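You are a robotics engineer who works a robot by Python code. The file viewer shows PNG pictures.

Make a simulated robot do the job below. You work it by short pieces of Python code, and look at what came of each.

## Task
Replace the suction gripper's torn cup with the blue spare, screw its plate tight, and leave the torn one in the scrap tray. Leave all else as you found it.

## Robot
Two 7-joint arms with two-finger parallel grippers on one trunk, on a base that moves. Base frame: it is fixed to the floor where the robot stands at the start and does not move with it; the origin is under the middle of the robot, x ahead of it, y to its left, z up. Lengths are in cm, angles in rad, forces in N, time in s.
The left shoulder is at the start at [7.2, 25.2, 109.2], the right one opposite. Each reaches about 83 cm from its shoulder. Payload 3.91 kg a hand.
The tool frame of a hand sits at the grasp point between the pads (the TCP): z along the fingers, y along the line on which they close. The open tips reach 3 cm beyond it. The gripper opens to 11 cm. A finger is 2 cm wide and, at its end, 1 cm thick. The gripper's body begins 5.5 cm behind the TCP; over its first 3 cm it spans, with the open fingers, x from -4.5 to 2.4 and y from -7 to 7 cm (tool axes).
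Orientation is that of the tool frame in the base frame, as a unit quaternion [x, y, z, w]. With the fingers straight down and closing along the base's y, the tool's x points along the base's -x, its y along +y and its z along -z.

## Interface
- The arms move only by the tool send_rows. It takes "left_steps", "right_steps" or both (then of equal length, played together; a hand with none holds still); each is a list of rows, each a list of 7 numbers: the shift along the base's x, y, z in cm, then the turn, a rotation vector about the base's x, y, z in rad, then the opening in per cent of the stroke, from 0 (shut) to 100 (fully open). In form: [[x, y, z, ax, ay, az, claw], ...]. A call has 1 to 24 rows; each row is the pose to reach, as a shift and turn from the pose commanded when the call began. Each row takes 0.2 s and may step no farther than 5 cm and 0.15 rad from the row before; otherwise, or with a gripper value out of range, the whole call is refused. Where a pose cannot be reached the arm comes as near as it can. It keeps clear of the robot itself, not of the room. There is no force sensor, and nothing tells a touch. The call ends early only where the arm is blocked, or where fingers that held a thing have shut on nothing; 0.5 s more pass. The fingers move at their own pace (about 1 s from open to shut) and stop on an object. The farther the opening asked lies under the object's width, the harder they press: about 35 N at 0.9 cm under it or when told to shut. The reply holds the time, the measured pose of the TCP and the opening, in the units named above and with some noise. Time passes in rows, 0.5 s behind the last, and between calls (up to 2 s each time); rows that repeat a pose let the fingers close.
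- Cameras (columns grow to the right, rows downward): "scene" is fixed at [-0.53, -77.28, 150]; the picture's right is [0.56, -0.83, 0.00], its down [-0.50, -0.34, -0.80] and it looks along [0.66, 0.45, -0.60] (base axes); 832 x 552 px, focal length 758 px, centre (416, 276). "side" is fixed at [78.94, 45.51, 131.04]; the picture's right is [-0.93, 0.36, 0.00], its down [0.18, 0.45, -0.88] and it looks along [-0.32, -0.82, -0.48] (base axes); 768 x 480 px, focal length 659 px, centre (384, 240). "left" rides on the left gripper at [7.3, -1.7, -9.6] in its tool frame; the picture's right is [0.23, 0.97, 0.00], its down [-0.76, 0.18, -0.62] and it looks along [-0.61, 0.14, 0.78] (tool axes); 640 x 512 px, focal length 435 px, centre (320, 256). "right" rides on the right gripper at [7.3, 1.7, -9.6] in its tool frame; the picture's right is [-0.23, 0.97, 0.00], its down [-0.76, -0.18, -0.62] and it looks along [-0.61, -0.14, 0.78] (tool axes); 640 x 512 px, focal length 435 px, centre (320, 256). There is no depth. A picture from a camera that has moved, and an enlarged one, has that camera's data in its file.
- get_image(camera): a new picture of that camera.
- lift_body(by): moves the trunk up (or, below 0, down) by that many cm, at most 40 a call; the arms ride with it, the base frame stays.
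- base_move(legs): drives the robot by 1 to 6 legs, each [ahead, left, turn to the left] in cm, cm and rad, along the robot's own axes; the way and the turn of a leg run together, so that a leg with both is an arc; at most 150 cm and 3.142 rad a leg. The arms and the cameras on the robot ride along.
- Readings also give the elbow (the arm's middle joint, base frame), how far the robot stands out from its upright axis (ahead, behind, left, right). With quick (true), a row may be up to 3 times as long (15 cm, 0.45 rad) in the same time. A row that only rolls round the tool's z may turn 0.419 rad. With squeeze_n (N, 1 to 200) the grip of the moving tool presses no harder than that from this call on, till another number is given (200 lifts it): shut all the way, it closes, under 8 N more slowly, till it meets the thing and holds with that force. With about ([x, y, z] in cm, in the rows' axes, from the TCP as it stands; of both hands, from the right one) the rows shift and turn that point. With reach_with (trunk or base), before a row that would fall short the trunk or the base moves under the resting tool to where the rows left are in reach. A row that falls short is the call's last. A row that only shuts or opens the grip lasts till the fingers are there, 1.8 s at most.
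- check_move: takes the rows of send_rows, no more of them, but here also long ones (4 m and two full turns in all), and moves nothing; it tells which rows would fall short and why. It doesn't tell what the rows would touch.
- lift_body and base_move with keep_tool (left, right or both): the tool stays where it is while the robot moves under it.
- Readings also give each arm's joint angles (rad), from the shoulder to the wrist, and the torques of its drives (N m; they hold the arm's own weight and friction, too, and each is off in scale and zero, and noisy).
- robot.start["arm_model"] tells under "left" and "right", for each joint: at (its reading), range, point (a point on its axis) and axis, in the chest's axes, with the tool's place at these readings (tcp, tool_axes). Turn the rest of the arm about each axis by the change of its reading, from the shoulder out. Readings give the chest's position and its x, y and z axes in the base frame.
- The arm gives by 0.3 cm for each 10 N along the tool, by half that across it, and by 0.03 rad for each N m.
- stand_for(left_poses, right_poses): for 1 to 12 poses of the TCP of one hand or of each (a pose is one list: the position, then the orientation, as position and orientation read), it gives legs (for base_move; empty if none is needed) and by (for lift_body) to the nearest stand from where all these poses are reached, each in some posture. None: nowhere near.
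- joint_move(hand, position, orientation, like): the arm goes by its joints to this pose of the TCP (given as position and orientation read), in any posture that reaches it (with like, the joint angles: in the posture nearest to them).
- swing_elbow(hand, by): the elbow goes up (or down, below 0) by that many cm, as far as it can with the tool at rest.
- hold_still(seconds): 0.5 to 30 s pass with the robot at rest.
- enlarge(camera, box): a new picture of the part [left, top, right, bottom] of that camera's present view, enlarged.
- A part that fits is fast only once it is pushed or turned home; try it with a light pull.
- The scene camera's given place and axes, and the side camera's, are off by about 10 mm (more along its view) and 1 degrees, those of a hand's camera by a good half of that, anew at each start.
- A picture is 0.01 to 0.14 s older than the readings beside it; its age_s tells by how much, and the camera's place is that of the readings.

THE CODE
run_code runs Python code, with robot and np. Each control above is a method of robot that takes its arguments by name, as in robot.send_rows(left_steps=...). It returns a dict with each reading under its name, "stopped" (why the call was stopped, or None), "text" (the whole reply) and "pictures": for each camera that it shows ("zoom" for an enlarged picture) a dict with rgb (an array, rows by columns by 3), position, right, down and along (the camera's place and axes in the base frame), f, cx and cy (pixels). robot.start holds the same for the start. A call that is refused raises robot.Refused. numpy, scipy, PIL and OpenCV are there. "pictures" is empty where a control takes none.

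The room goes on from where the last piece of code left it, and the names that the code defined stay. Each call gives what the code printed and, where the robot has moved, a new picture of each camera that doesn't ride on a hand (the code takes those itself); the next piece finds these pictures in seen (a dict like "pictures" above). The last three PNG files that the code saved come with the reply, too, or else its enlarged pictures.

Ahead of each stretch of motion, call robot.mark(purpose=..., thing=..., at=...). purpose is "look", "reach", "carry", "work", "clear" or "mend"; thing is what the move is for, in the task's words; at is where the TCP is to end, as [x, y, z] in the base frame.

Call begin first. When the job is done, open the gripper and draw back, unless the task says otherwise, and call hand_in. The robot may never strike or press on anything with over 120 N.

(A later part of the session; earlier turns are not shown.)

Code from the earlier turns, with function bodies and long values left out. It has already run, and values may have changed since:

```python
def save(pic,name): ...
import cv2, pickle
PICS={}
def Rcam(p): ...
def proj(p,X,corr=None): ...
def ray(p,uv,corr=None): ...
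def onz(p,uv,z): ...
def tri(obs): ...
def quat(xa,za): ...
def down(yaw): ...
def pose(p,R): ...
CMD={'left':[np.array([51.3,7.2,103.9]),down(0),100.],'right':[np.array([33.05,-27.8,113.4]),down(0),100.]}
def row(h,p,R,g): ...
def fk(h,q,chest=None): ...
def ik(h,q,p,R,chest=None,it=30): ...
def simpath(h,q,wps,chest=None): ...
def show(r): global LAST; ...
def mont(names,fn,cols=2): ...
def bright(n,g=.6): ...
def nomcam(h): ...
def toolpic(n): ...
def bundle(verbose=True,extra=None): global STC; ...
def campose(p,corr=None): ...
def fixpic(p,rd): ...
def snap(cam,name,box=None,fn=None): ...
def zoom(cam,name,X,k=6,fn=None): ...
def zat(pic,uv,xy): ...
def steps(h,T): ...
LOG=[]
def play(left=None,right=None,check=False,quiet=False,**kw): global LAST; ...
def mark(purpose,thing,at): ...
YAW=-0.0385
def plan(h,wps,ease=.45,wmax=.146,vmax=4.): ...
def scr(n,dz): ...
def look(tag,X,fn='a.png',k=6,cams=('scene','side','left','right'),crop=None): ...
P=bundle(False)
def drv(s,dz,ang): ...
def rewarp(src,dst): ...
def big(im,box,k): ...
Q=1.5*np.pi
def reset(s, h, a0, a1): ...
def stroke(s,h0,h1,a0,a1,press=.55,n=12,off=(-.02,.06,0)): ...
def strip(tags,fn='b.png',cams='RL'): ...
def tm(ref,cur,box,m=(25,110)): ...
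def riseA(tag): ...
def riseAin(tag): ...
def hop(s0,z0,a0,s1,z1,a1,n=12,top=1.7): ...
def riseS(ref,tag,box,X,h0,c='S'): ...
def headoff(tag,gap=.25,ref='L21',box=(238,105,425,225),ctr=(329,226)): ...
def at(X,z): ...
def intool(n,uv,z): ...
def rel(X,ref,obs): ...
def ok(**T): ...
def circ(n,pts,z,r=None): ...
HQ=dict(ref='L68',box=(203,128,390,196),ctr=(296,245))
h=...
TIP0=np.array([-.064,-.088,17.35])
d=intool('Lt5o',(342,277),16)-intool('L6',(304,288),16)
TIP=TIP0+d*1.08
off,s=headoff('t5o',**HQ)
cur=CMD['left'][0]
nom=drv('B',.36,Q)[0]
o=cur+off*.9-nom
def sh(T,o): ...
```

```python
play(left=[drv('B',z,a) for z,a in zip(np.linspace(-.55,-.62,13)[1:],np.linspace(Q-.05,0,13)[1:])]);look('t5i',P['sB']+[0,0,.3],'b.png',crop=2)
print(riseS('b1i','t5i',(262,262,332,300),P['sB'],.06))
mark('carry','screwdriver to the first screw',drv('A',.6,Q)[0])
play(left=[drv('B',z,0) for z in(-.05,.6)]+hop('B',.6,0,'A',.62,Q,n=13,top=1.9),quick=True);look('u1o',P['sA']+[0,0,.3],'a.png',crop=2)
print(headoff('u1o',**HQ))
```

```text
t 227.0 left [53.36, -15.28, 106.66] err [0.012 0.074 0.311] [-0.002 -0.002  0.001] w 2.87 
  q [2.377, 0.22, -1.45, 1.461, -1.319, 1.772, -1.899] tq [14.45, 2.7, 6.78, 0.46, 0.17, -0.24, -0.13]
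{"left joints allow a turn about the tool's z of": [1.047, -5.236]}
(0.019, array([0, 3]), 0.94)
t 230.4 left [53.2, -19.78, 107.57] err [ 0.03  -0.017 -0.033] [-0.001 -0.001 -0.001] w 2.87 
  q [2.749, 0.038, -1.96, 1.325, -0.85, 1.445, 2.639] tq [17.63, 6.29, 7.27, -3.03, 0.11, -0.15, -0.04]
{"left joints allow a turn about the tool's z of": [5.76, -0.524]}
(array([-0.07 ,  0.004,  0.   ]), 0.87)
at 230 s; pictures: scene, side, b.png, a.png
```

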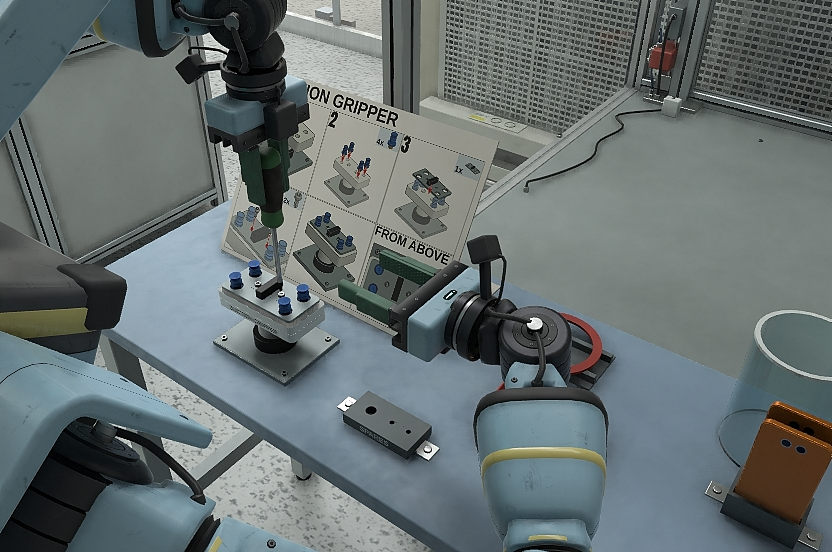

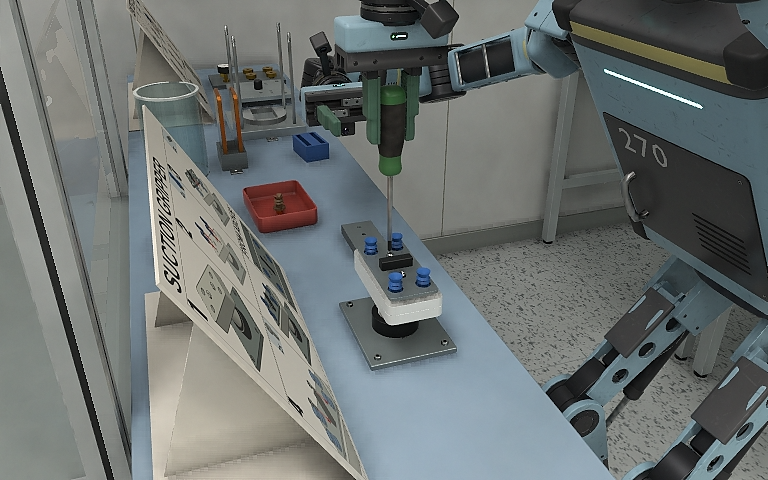

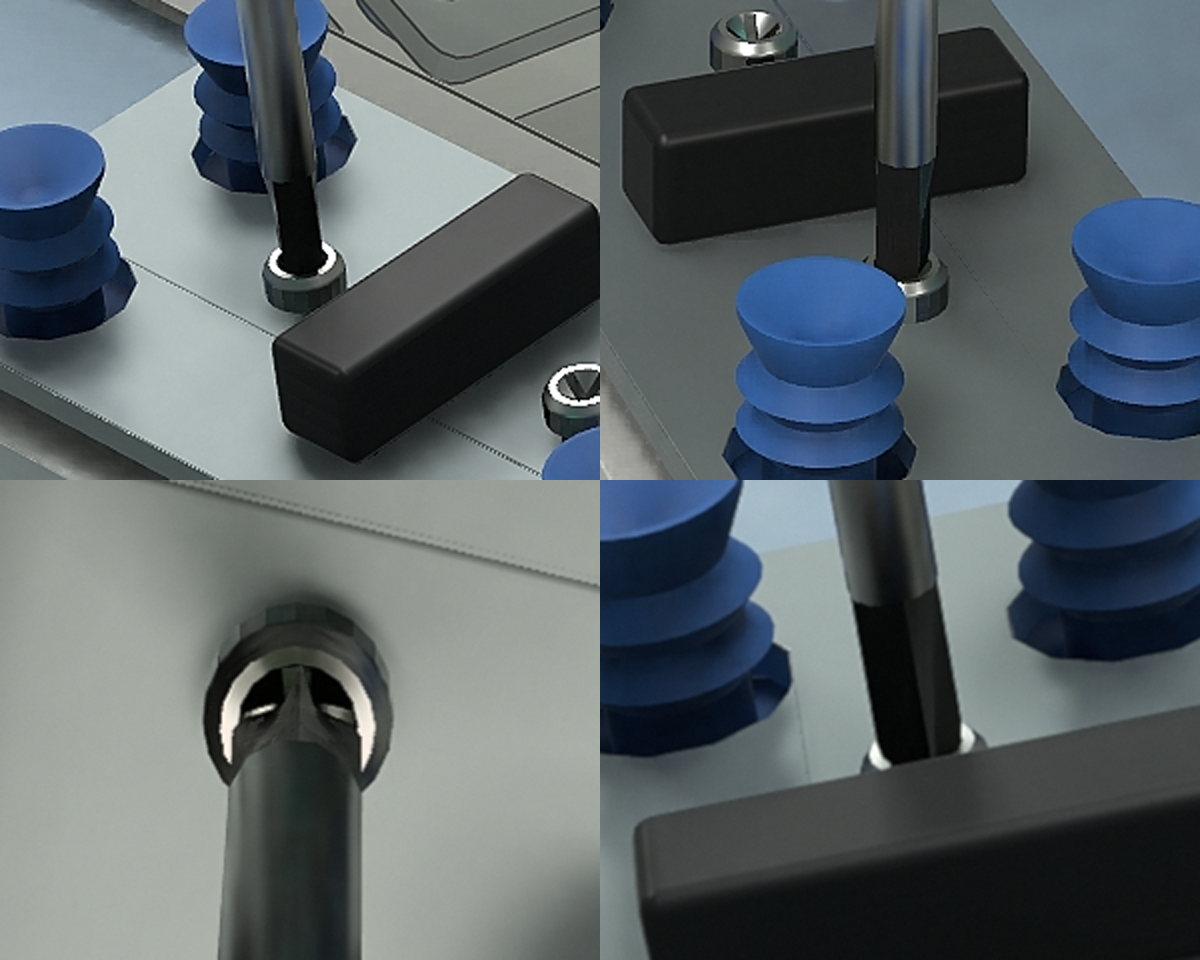

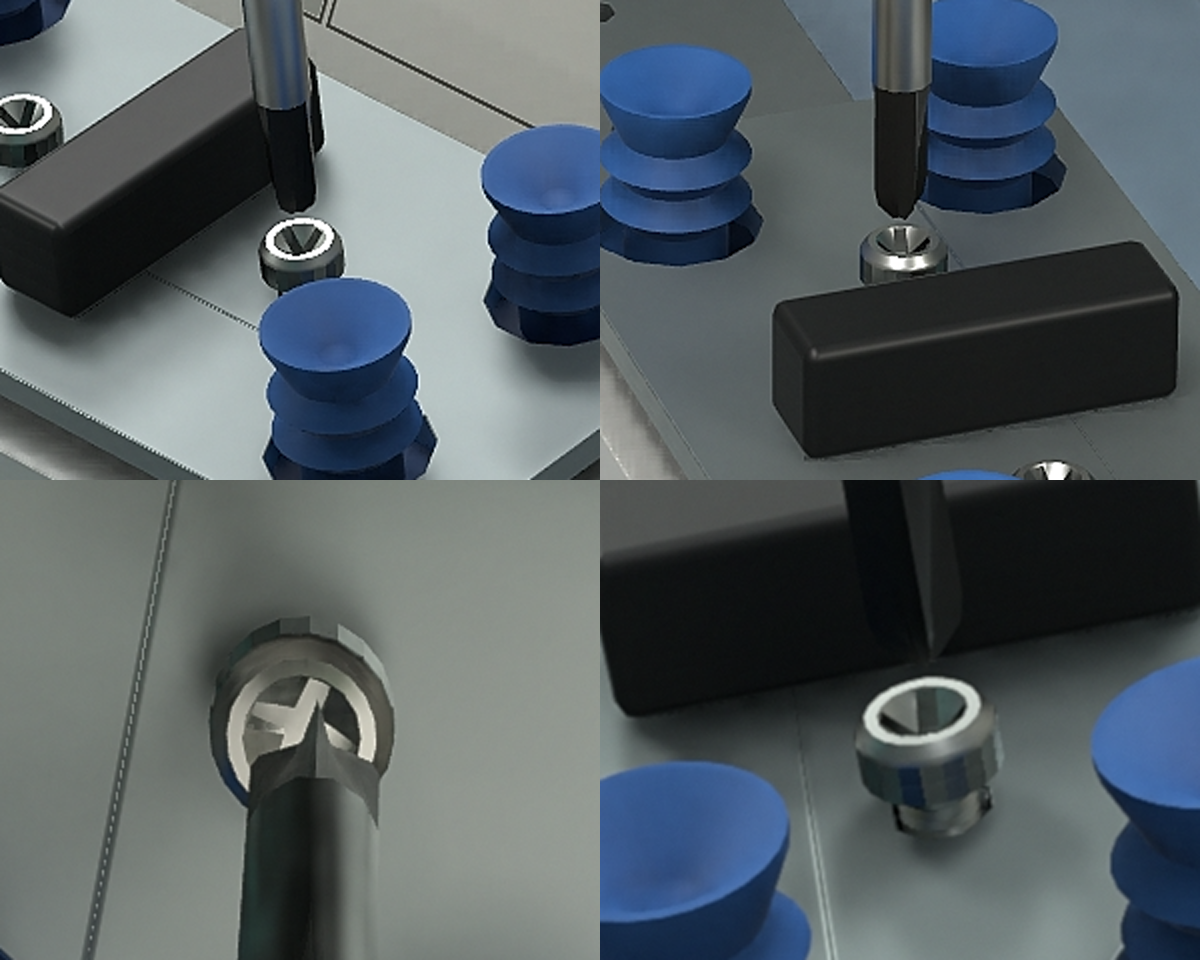

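```python
def tipnow(tag):
    g=lambda n:cv2.cvtColor(PICS[n]['rgb'],cv2.COLOR_RGB2GRAY).astype(np.float32);box=(235,270,395,380)
    c=cv2.matchTemplate(g('L'+tag),g('Lu1o')[box[1]:box[3],box[0]:box[2]],cv2.TM_CCOEFF_NORMED);_,s,_,(x,y)=cv2.minMaxLoc(c)
    return TIP0+1.08*(intool('L'+tag,(x-box[0]+313,y-box[1]+297),16)-intool('L6',(304,288),16)),round(s,2)
print([tipnow(t) for t in('20','68','t4o','t5o','u1o')])
def entry(s,tag,h,a,press):
    global TIP
    t,sc=tipnow(tag)
    if sc>.75 and np.linalg.norm(t-TIP)<.12: TIP=t
    off,sc2=headoff(tag,**HQ);assert sc2>.6 and np.linalg.norm(off)<.22,(off,sc2)
    o=CMD['left'][0]+off*.85-drv(s,0,a)[0];o[2]=0;print('tip',TIP,sc,'off',off,sc2,'o',o)
    return sh([drv(s,h+z,a) for z in(.1,-.2,-press)],o)
def turn(s,h0,h1,a0,a1,press,n=12): return [drv(s,z-press,a) for z,a in zip(np.linspace(h0,h1,n+1)[1:],np.linspace(a0,a1,n+1)[1:])]
A0,A1=Q-.3,-.3
mark('work','first screw',drv('A',-.3,Q)[0])
h=.32
for i in range(1,6):
    play(left=entry('A','u%do'%i,h,A0,.6)+turn('A',h,h-.06,A0,A1,.6));look('u%di'%i,P['sA']+[0,0,.3],'a.png',crop=2)
    m=riseAin('u%di'%i);print(i,'in',m)
    if abs(m[0]-h+.06)>.03 or LOG[-1][4][2]>.5: break
    h-=.06
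    if i<5: play(left=reset('A',h+.02,A1,A0),quiet=True);look('u%do'%(i+1),P['sA']+[0,0,.3],'b.png',crop=2)
```

```text
[(array([-0.018, -0.047, 17.35 ]), 0.95), (array([-0.157,  0.02 , 17.35 ]), 0.85), (array([-0.071,  0.01 , 17.35 ]), 0.88), (array([ 0.01 , -0.004, 17.35 ]), 0.93), (array([ 0.039,  0.005, 17.35 ]), 1.0)]
tip [ 0.039  0.005 17.35 ] 1.0 off [-0.08  -0.025  0.   ] 0.87 o [-0.047  0.004  0.   ]
Traceback (most recent call last):
  File "code78", line 19, in <module>
    play(left=entry('A','u%do'%i,h,A0,.6)+turn('A',h,h-.06,A0,A1,.6));look('u%di'%i,P['sA']+[0,0,.3],'a.png',crop=2)
    ~~~~^^^^^^^^^^^^^^^^^^^^^^^^^^^^^^^^^^^^^^^^^^^^^^^^^^^^^^^^^^^^^
  File "code19", line 29, in play
    r=robot.send_rows(**{h+'_steps':[row(h,*x) for x in T[h][a:a+m]] for h in T},**kw);LAST=r
Refused: row 1 steps farther than a row can; nothing moved
at 230 s; pictures: scene, side
```

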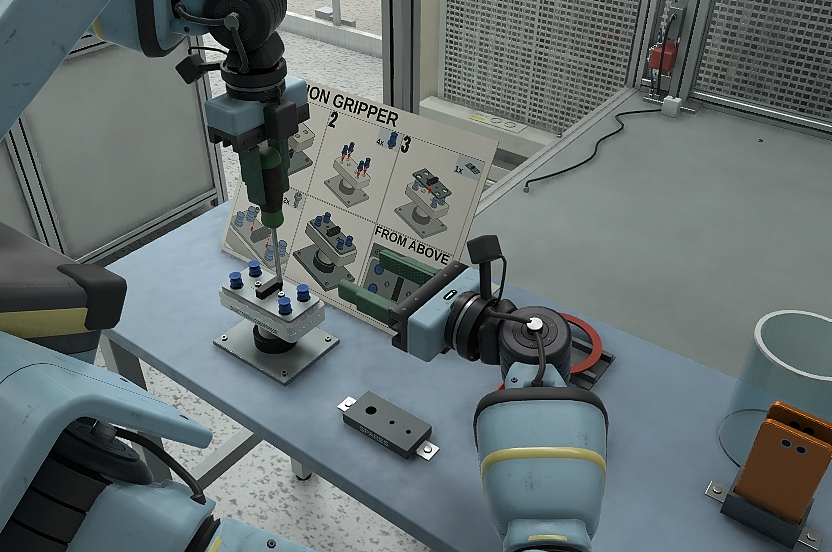

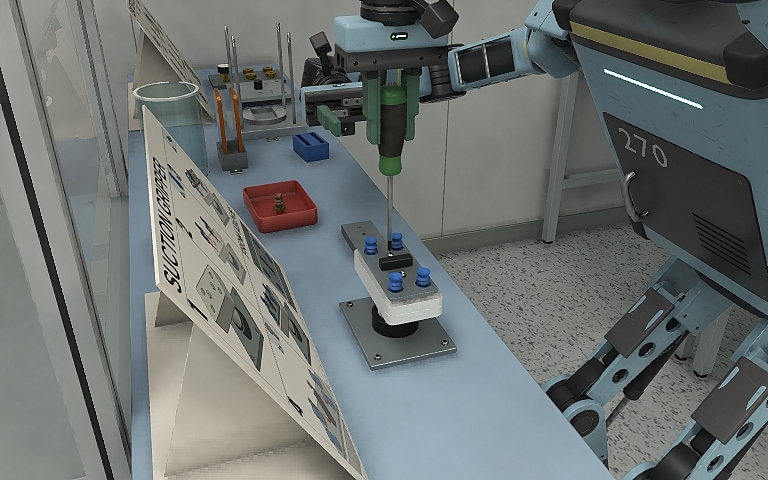

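```python
def entry(s,tag,h,a,press):
    global TIP
    t,sc=tipnow(tag)
    if sc>.85 and np.linalg.norm(t-TIP)<.06: TIP=t
    off,sc2=headoff(tag,**HQ);assert sc2>.6 and np.linalg.norm(off)<.22,(off,sc2)
    o=CMD['left'][0]+off*.85-drv(s,0,a)[0];o[2]=0;print('tip',TIP,t,sc,'off',off,sc2,'o',o)
    T=sh([drv(s,h+z,a) for z in(.1,-.2)],o)+sh([drv(s,h-press,a)],o*.4)
    return T
A0,A1=Q-.29,-.29
h=.32
for i in range(1,6):
    T=entry('A','u%do'%i,h,A0,.6)+turn('A',h,h-.06,A0,A1,.6)
    if i==1: T=[((CMD['left'][0]+T[0][0])/2,down(YAW+Q-.145),0.)]+T
    play(left=T);look('u%di'%i,P['sA']+[0,0,.3],'a.png',crop=2)
    m=riseAin('u%di'%i);print(i,'in',m)
    if abs(m[0]-h+.06)>.03 or LOG[-1][4][2]>.5: break
    h-=.06
    if i<5: play(left=reset('A',h+.02,A1,A0),quiet=True);look('u%do'%(i+1),P['sA']+[0,0,.3],'b.png',crop=2)
```

```text
tip [ 0.039  0.005 17.35 ] [ 0.039  0.005 17.35 ] 1.0 off [-0.08  -0.025  0.   ] 0.87 o [-0.047  0.004  0.   ]
t 234.1 left [53.12, -19.71, 106.94] err [-0.082  0.06   0.297] [-0.002 -0.002  0.001] w 2.87 
  q [2.361, 0.086, -1.412, 1.342, -1.356, 1.799, -2.169] tq [15.51, 3.17, 7.35, 0.18, 0.06, -0.15, -0.12]
{"left joints allow a turn about the tool's z of": [0.698, -5.585]}
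1 in (0.247, array([-24, -36]), array([-15, -12]), 0.92)
{"left joints allow a turn about the tool's z of": [5.411, -0.873]}
Traceback (most recent call last):
  File "code79", line 13, in <module>
    T=entry('A','u%do'%i,h,A0,.6)+turn('A',h,h-.06,A0,A1,.6)
      ~~~~~^^^^^^^^^^^^^^^^^^^^^^
  File "code79", line 6, in entry
    off,sc2=headoff(tag,**HQ);assert sc2>.6 and np.linalg.norm(off)<.22,(off,sc2)
                                     ^^^^^^^^^^^^^^^^^^^^^^^^^^^^^^^^^^
AssertionError: (array([-0.277,  0.585,  0.   ]), 0.74)
at 237 s; pictures: scene, side, a.png, b.png
```

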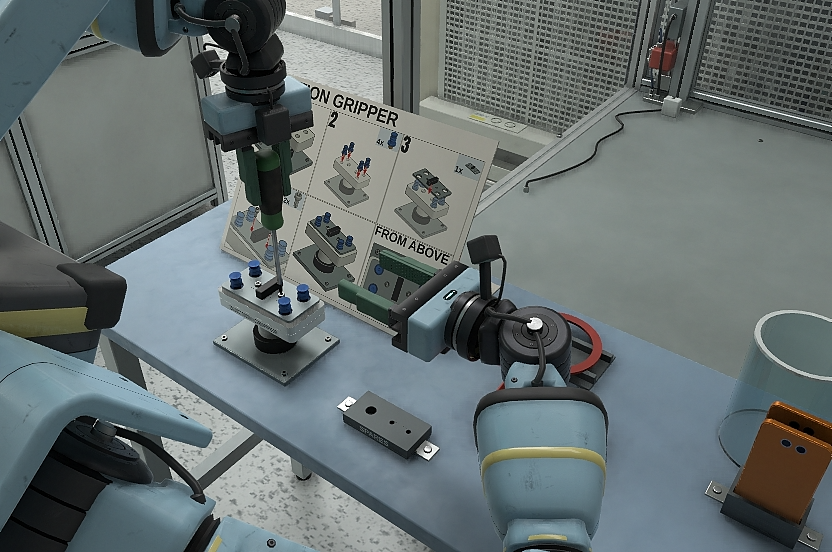

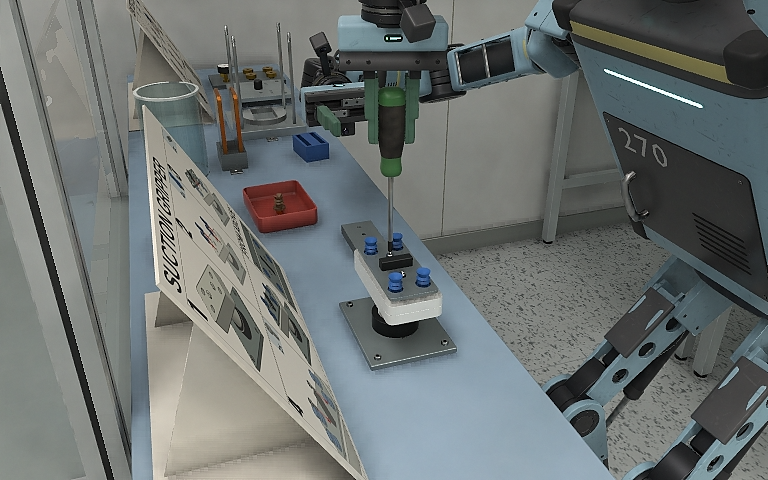

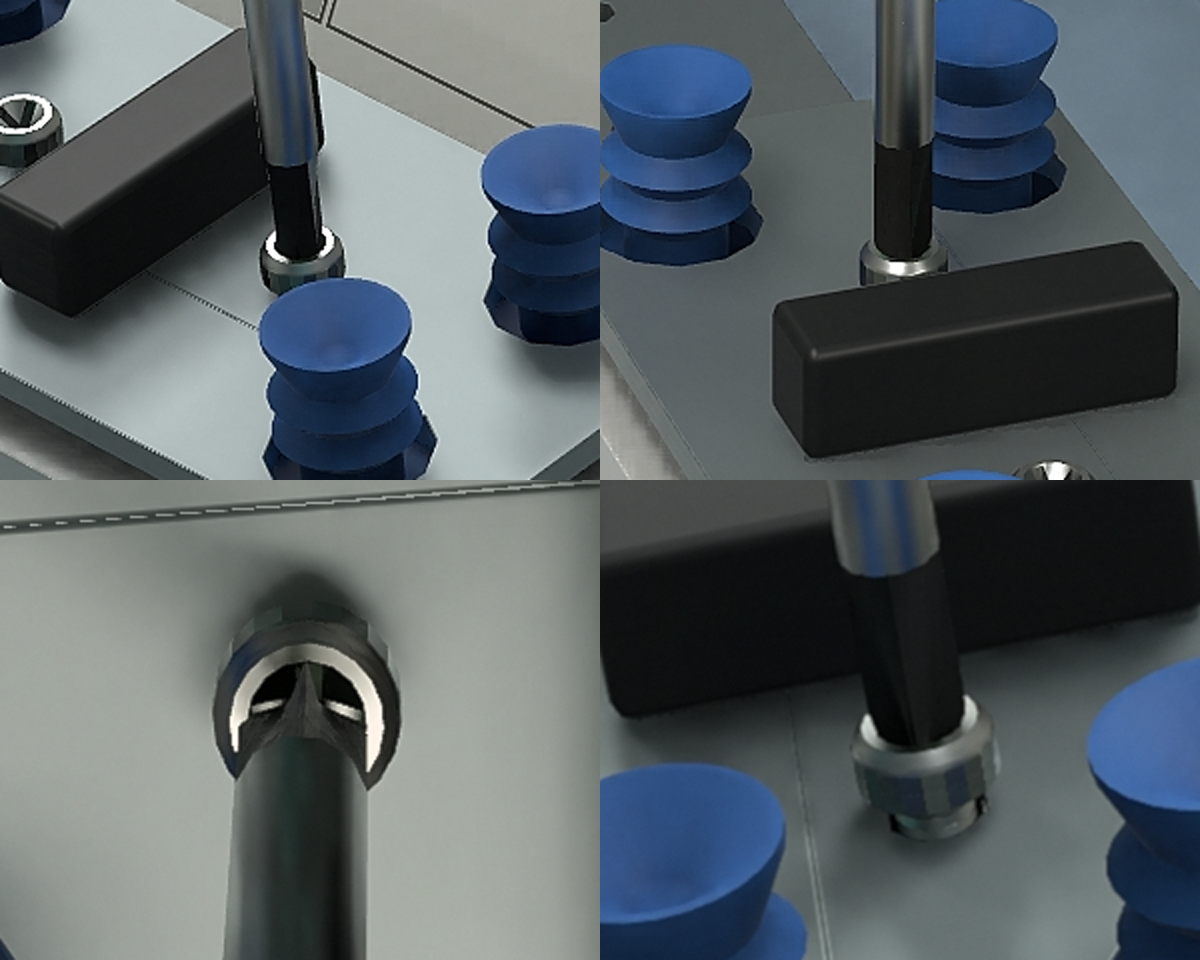

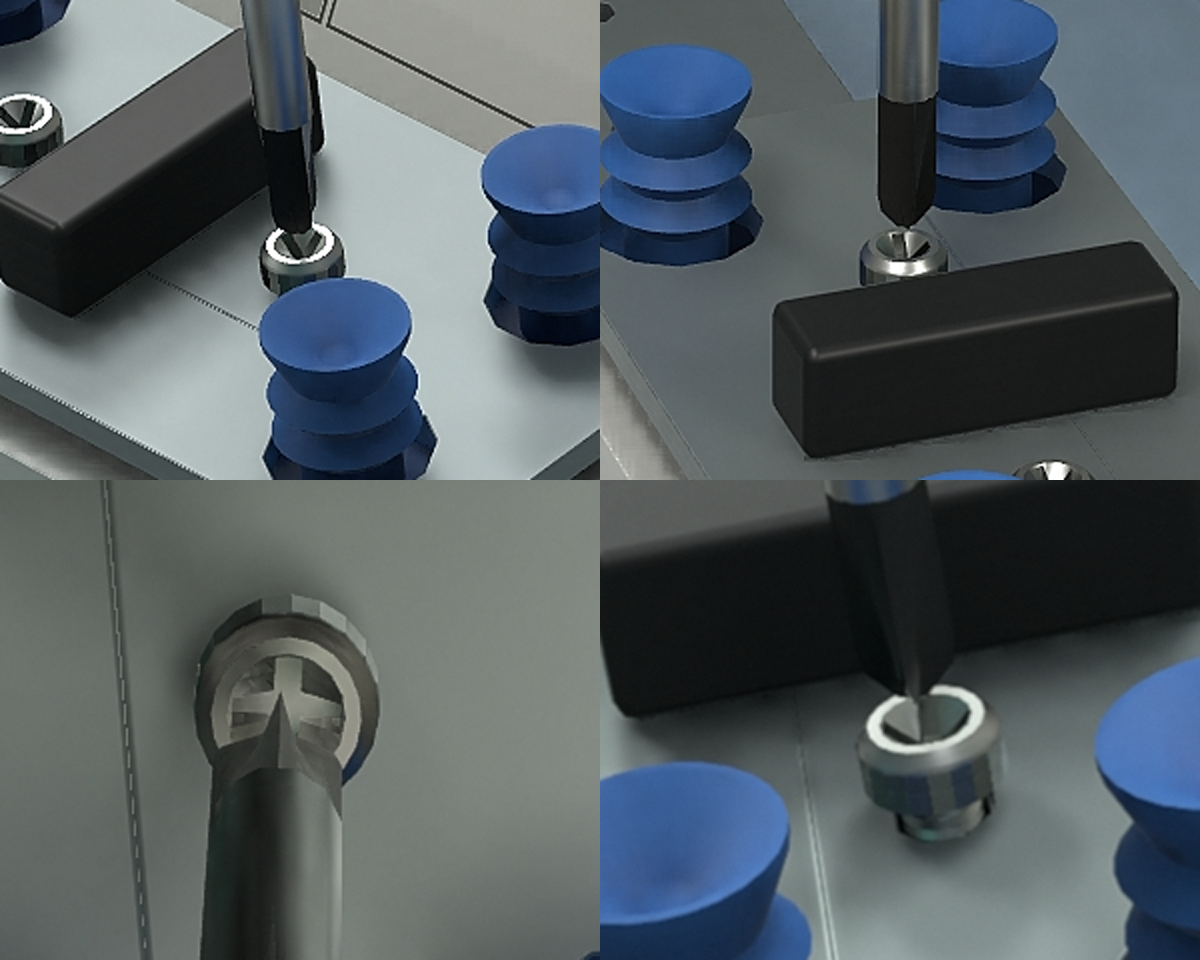

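```python
HQB=HQ;HQ=dict(ref='Lu2o',box=(190,108,385,200),ctr=(287,225))
def tipnow(tag):
    g=lambda n:cv2.cvtColor(PICS[n]['rgb'],cv2.COLOR_RGB2GRAY).astype(np.float32);box=(205,262,350,372)
    c=cv2.matchTemplate(g('L'+tag),g('Lu2o')[box[1]:box[3],box[0]:box[2]],cv2.TM_CCOEFF_NORMED);_,s,_,(x,y)=cv2.minMaxLoc(c)
    return TIP0+1.08*(intool('L'+tag,(x-box[0]+278,y-box[1]+289),16)-intool('L6',(304,288),16)),round(s,2)
h=.255
for i in range(2,6):
    T=entry('A','u%do'%i,h,A0,.6)+turn('A',h,h-.06,A0,A1,.6)
    play(left=T);look('u%di'%i,P['sA']+[0,0,.3],'a.png',crop=2)
    m=riseAin('u%di'%i);print(i,'in',m)
    if abs(m[0]-h+.06)>.03 or LOG[-1][4][2]>.5: break
    h-=.06
    if i<5: play(left=reset('A',h+.02,A1,A0),quiet=True);look('u%do'%(i+1),P['sA']+[0,0,.3],'b.png',crop=2)
```

```text
tip [ 0.042  0.019 17.35 ] [ 0.042  0.019 17.35 ] 1.0 off [0.025 0.062 0.   ] 1.0 o [0.036 0.051 0.   ]
t 240.7 left [53.23, -19.86, 106.99] err [ 0.03  -0.075  0.412] [-0.002 -0.002 -0.001] w 2.87 
  q [2.391, 0.087, -1.459, 1.339, -1.316, 1.766, -2.178] tq [16.17, 3.2, 6.92, -0.05, -0.09, -0.27, -0.12]
{"left joints allow a turn about the tool's z of": [0.698, -5.585]}
2 in (0.193, array([-21, -27]), array([-14, -10]), 0.91)
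{"left joints allow a turn about the tool's z of": [5.411, -0.873]}
tip [ 0.042  0.019 17.35 ] [-0.049  0.04  17.35 ] 0.92 off [0.058 0.003 0.   ] 0.96 o [0.049 0.002 0.   ]
t 247.3 left [53.26, -19.81, 106.84] err [ 0.06  -0.025  0.322] [-0.002  0.     0.003] w 2.87 
  q [2.393, 0.087, -1.459, 1.337, -1.316, 1.766, -2.18] tq [15.84, 3.38, 7.18, -0.3, -0.28, -0.25, -0.11]
{"left joints allow a turn about the tool's z of": [0.698, -5.585]}
3 in (0.13, array([-22, -20]), array([-13, -12]), 0.91)
{"left joints allow a turn about the tool's z of": [5.411, -0.873]}
tip [ 0.042  0.019 17.35 ] [-0.025  0.035 17.35 ] 0.91 off [-0.003 -0.023  0.   ] 0.95 o [-0.003 -0.02   0.   ]
t 253.6 left [53.2, -19.74, 106.74] err [0.    0.045 0.282] [-0.001 -0.004  0.007] w 2.87 
  q [2.381, 0.089, -1.445, 1.344, -1.33, 1.773, -2.168] tq [15.37, 3.36, 7.32, 0.62, 0.02, -0.16, -0.11]
{"left joints allow a turn about the tool's z of": [0.698, -5.585]}
4 in (0.078, array([-23, -13]), array([-15, -12]), 0.92)
{"left joints allow a turn about the tool's z of": [5.411, -0.873]}
tip [ 0.062  0.015 17.35 ] [ 0.062  0.015 17.35 ] 0.88 off [-0.039  0.017  0.   ] 0.93 o [-0.031  0.036  0.   ]
t 260.0 left [53.06, -19.66, 106.65] err [-0.16   0.127  0.252] [-0.    -0.002  0.003] w 2.87 
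  q [2.382, 0.091, -1.456, 1.342, -1.321, 1.765, -2.175] tq [15.43, 3.85, 7.46, 0.21, 0.03, -0.11, -0.11]
{"left joints allow a turn about the tool's z of": [0.698, -5.585]}
5 in (0.008, array([-20,  -5]), array([-15, -13]), 0.91)
at 260 s; pictures: scene, side, b.png, a.png
```

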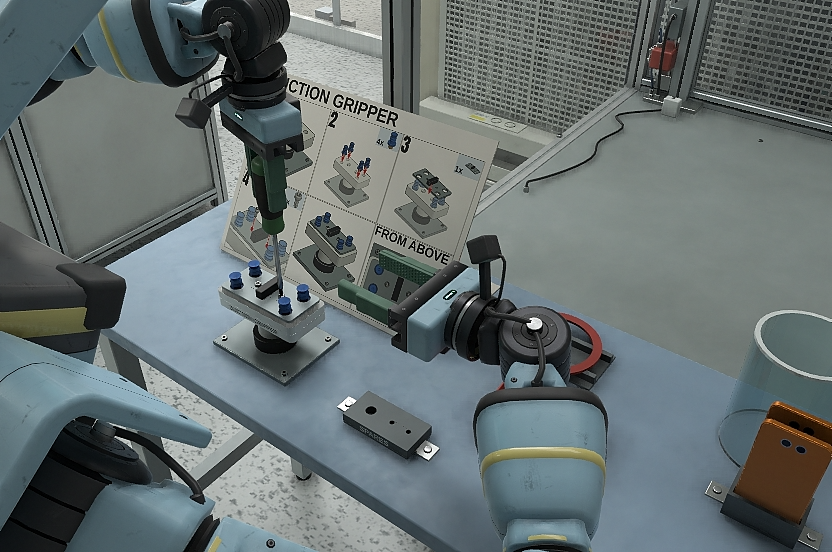

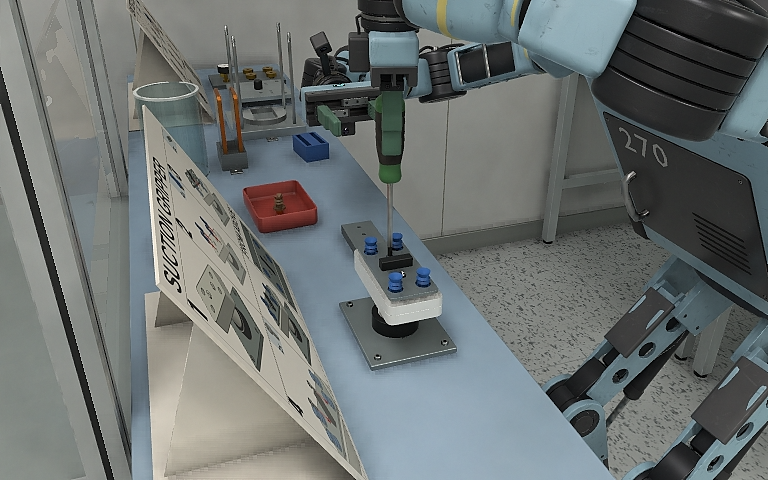

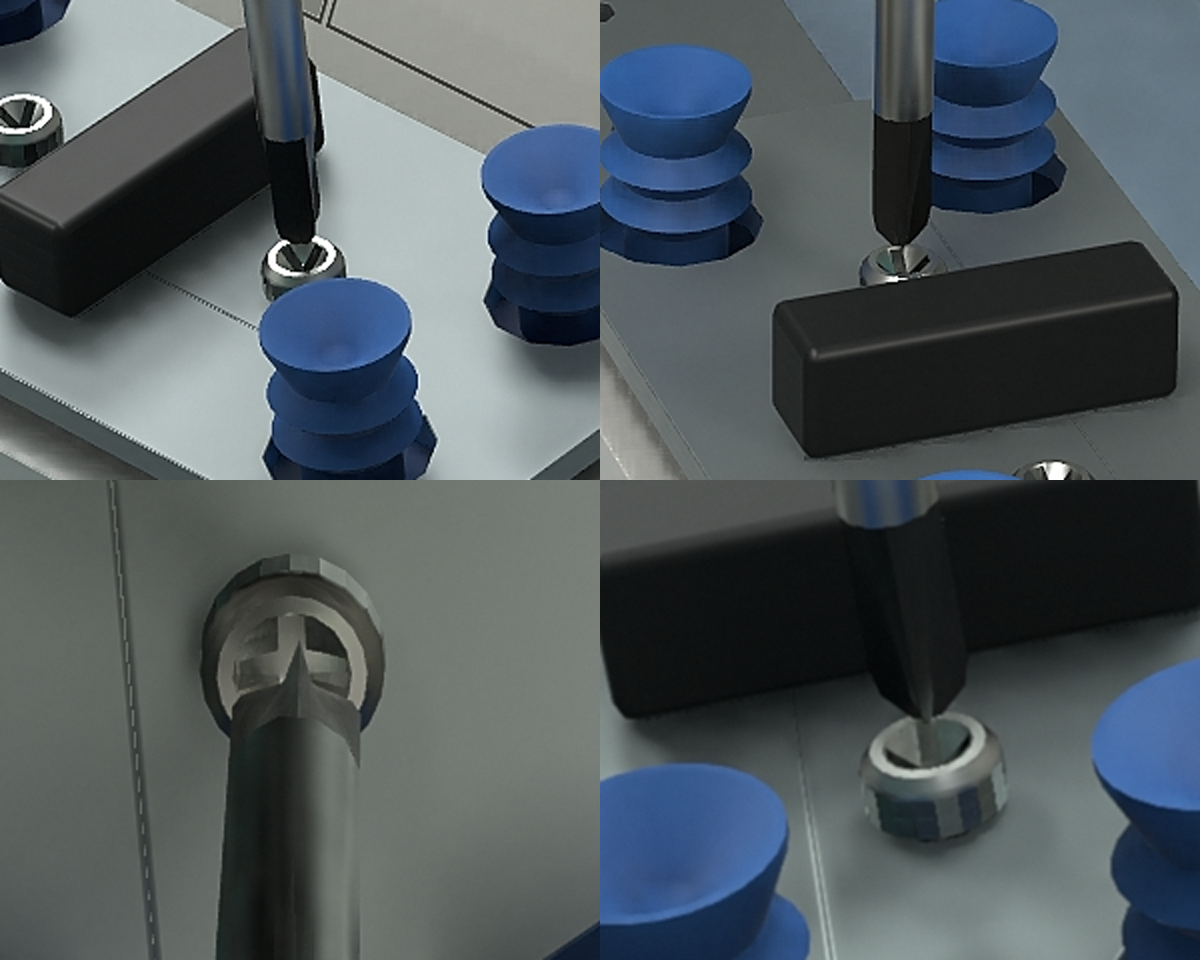

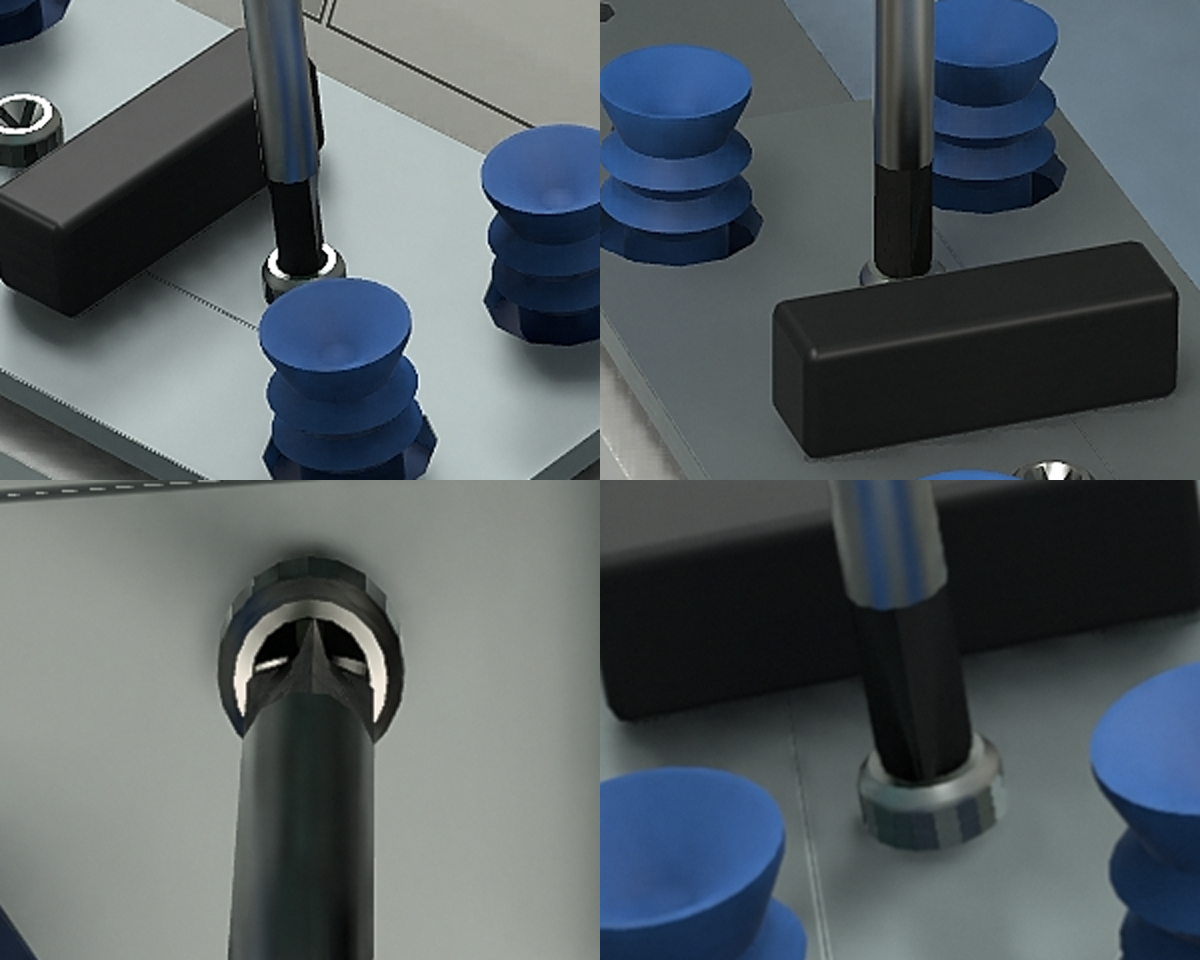

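```python
a=A1+np.pi
play(left=[drv('A',.13,A1)]+[drv('A',.28,x) for x in np.r_[A1+.14,np.linspace(A1+.14,a,9)[1:]]]);look('u6o',P['sA']+[0,0,.3],'a.png',crop=2)
```

```text
t 262.4 left [53.22, -19.74, 107.12] err [ 0.108 -0.021 -0.143] [-0.002  0.002 -0.001] w 2.87 
  q [2.594, 0.084, -1.74, 1.337, -1.063, 1.574, 0.88] tq [18.26, 5.43, 8.63, -2.36, 0.06, 0.0, -0.13]
{"left joints allow a turn about the tool's z of": [3.84, -2.443]}
at 262 s; pictures: scene, side, a.png
```

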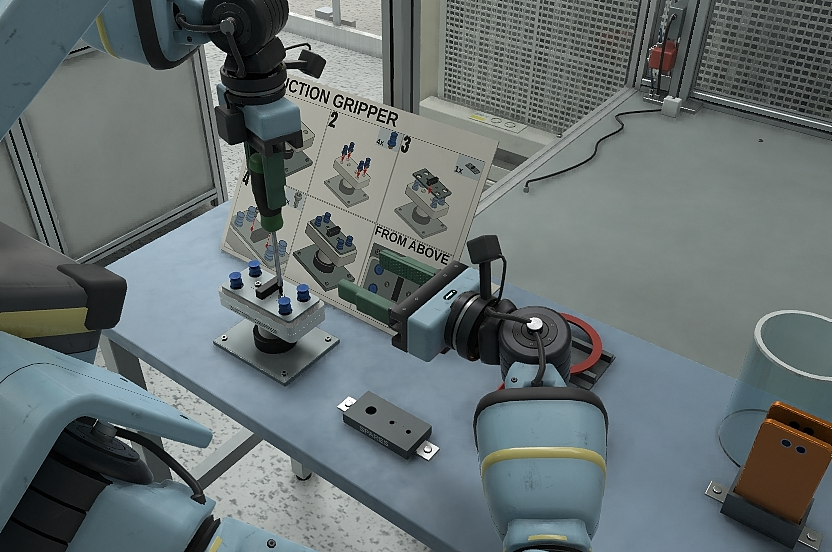

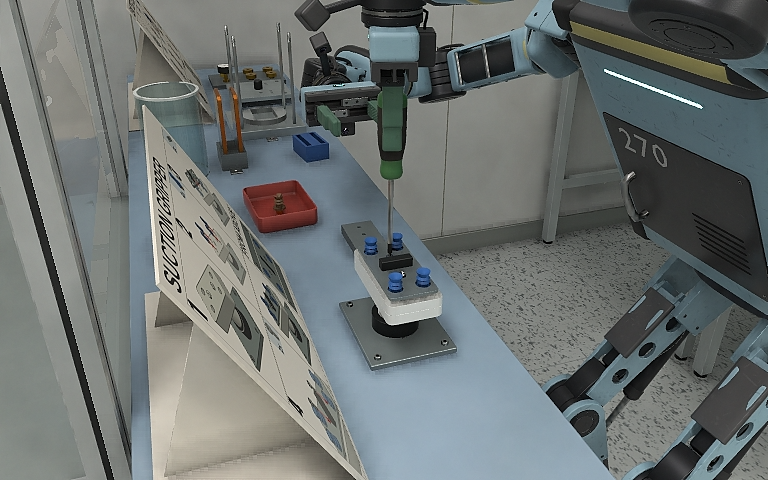

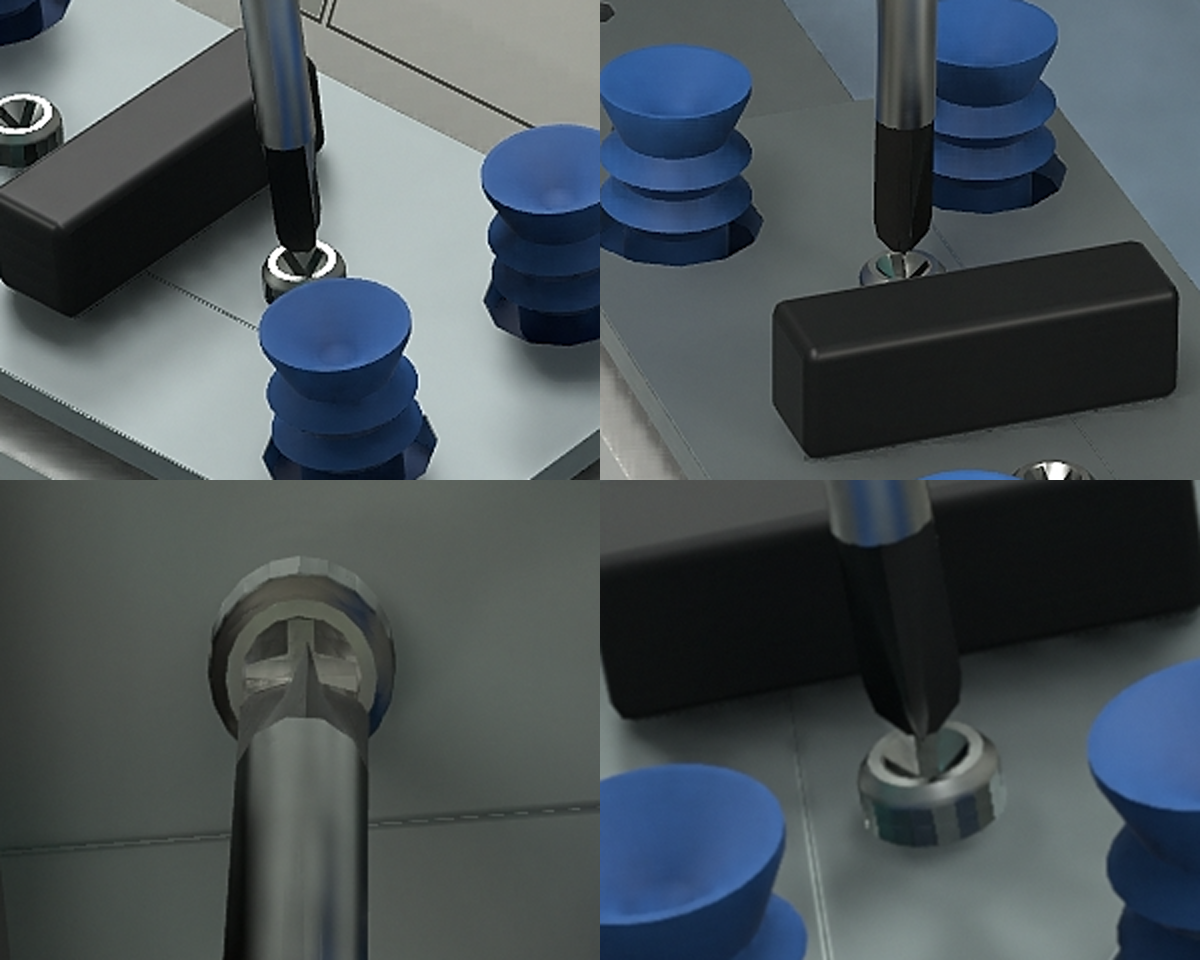

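```python
a=A1+np.pi;a00=a
T=[drv('A',z,a) for z in(.05,-.25,-.65,-1.)]+[drv('A',-1.,a-x) for x in(.12,.26,.4,.5)]
a-=.5;r=play(left=T)
while r['left_joint torques'][6]>-.2 and a00-a<1.9 and LOG[-1][4][2]<.9:
    r=play(left=[drv('A',-1.,a-x) for x in(.1,.2)]);a-=.2
print('turned',a00-a)
look('u6i',P['sA']+[0,0,.3],'a.png',crop=2);print(riseAin('u6i'))
```

```text
t 264.4 left [52.99, -19.6, 106.7] err [-0.145  0.097  0.717] [-0.002 -0.004 -0.001] w 2.87 
  q [2.538, 0.094, -1.674, 1.351, -1.134, 1.609, 0.412] tq [12.37, 2.81, 4.16, 0.34, 0.11, 0.06, -0.14]
{"left joints allow a turn about the tool's z of": [3.491, -2.967]}
t 265.3 left [52.97, -19.58, 106.7] err [-0.176  0.112  0.717] [-0.002 -0.003  0.005] w 2.87 
  q [2.532, 0.096, -1.669, 1.351, -1.14, 1.611, 0.218] tq [11.74, 3.42, 4.88, 0.32, 0.0, -0.33, -0.12]
{"left joints allow a turn about the tool's z of": [3.142, -3.142]}
t 266.1 left [53.19, -19.74, 106.59] err [ 0.031 -0.051  0.607] [-0.     0.003  0.003] w 2.87 
  q [2.513, 0.093, -1.644, 1.34, -1.159, 1.635, 0.019] tq [12.83, 3.11, 4.13, 0.14, -0.19, -0.2, -0.07]
{"left joints allow a turn about the tool's z of": [2.967, -3.316]}
t 267.0 left [53.16, -19.7, 106.58] err [-0.012 -0.011  0.597] [-0.    -0.     0.002] w 2.87 
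  q [2.496, 0.096, -1.618, 1.346, -1.183, 1.649, -0.173] tq [12.62, 3.3, 4.09, 0.06, 0.0, -0.06, -0.13]
{"left joints allow a turn about the tool's z of": [2.793, -3.491]}
t 267.9 left [53.18, -19.51, 106.68] err [-0.004  0.182  0.697] [-0.004  0.002  0.004] w 2.87 
  q [2.48, 0.099, -1.595, 1.347, -1.203, 1.663, -0.365] tq [12.04, 2.78, 4.71, 0.19, 0.01, -0.1, -0.12]
{"left joints allow a turn about the tool's z of": [2.618, -3.665]}
t 268.7 left [53.18, -19.5, 106.68] err [-0.016  0.196  0.697] [-0.005 -0.004  0.001] w 2.87 
  q [2.463, 0.101, -1.571, 1.349, -1.223, 1.679, -0.56] tq [12.37, 3.01, 4.84, 0.27, -0.05, -0.04, -0.11]
{"left joints allow a turn about the tool's z of": [2.443, -3.84]}
t 269.4 left [53.22, -19.55, 106.68] err [0.013 0.154 0.697] [-0.001  0.002  0.001] w 2.87 
  q [2.449, 0.098, -1.552, 1.344, -1.241, 1.696, -0.756] tq [12.84, 2.82, 4.33, 0.26, -0.09, -0.1, -0.16]
{"left joints allow a turn about the tool's z of": [2.269, -4.014]}
t 270.3 left [53.16, -19.61, 106.73] err [-0.056  0.103  0.747] [-0.002 -0.001  0.001] w 2.87 
  q [2.45, 0.096, -1.552, 1.346, -1.241, 1.696, -0.955] tq [12.59, 3.3, 4.64, 0.77, 0.1, -0.35, -0.08]
{"left joints allow a turn about the tool's z of": [2.094, -4.363]}
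turned 1.9
(-0.002, array([-12,   0]), array([-9, -9]), 0.89)
at 270 s; pictures: scene, side, a.png
```

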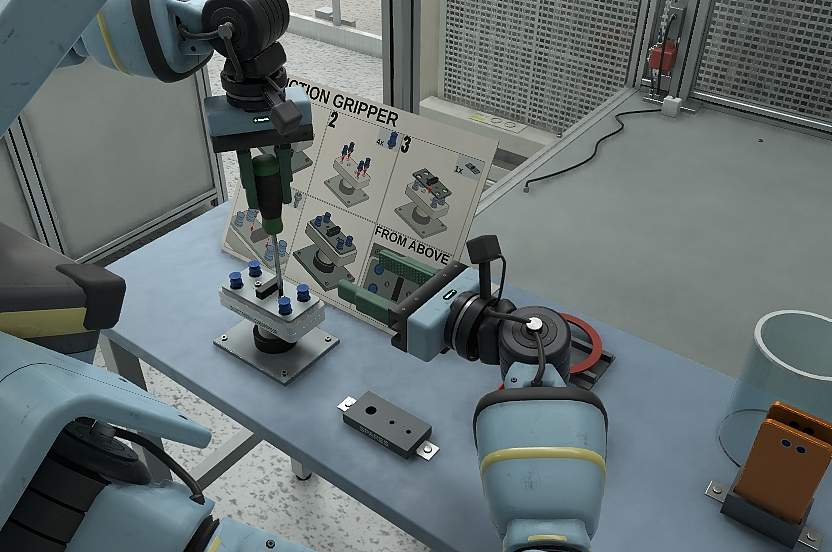

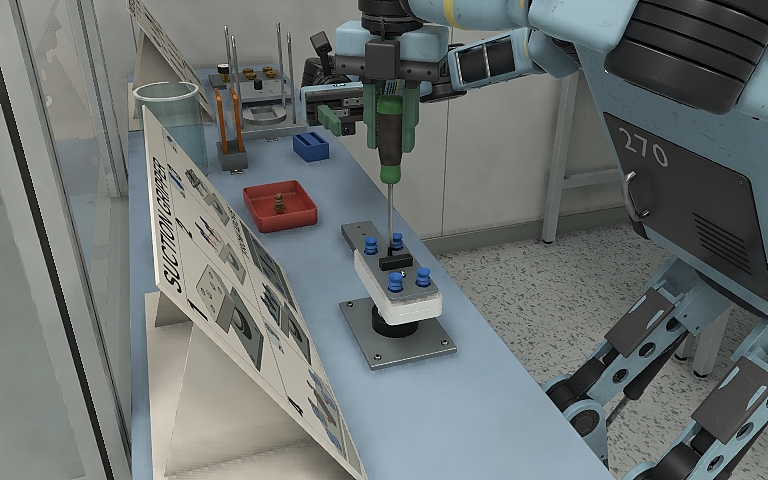

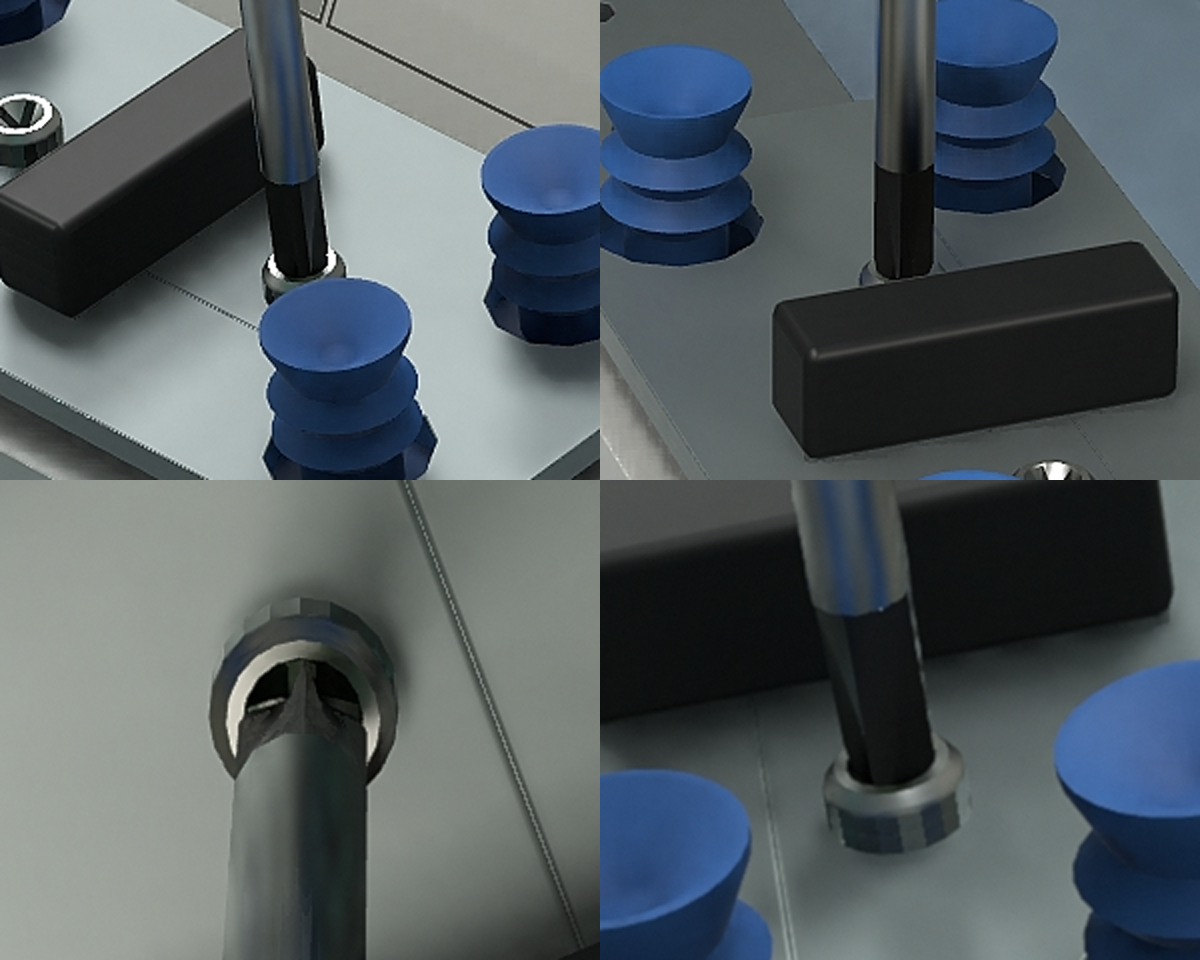

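```python
tags=['u6i']
for i in range(3):
    r=play(left=[drv('A',-1.,a-x) for x in(.1,.2)]);a-=.2
    look('u7%d'%i,P['sA']+[0,0,.3],'a.png',crop=2);tags.append('u7%d'%i);print(a00-a,riseAin(tags[-1]))
    if r['left_joint torques'][6]<-.2 or LOG[-1][4][2]>.9: break
strip(tags,'a.png')
```

```text
t 271.1 left [53.14, -19.6, 106.72] err [-0.083  0.123  0.737] [-0.002 -0.005  0.006] w 2.87 
  q [2.436, 0.098, -1.531, 1.349, -1.26, 1.709, -1.145] tq [13.08, 2.54, 5.45, 0.27, -0.03, -0.31, -0.27]
{"left joints allow a turn about the tool's z of": [1.745, -4.538]}
2.0999999999999996 (-0.01, array([-12,  -2]), array([-10, -12]), 0.92)
at 271 s; pictures: scene, side, a.png
```

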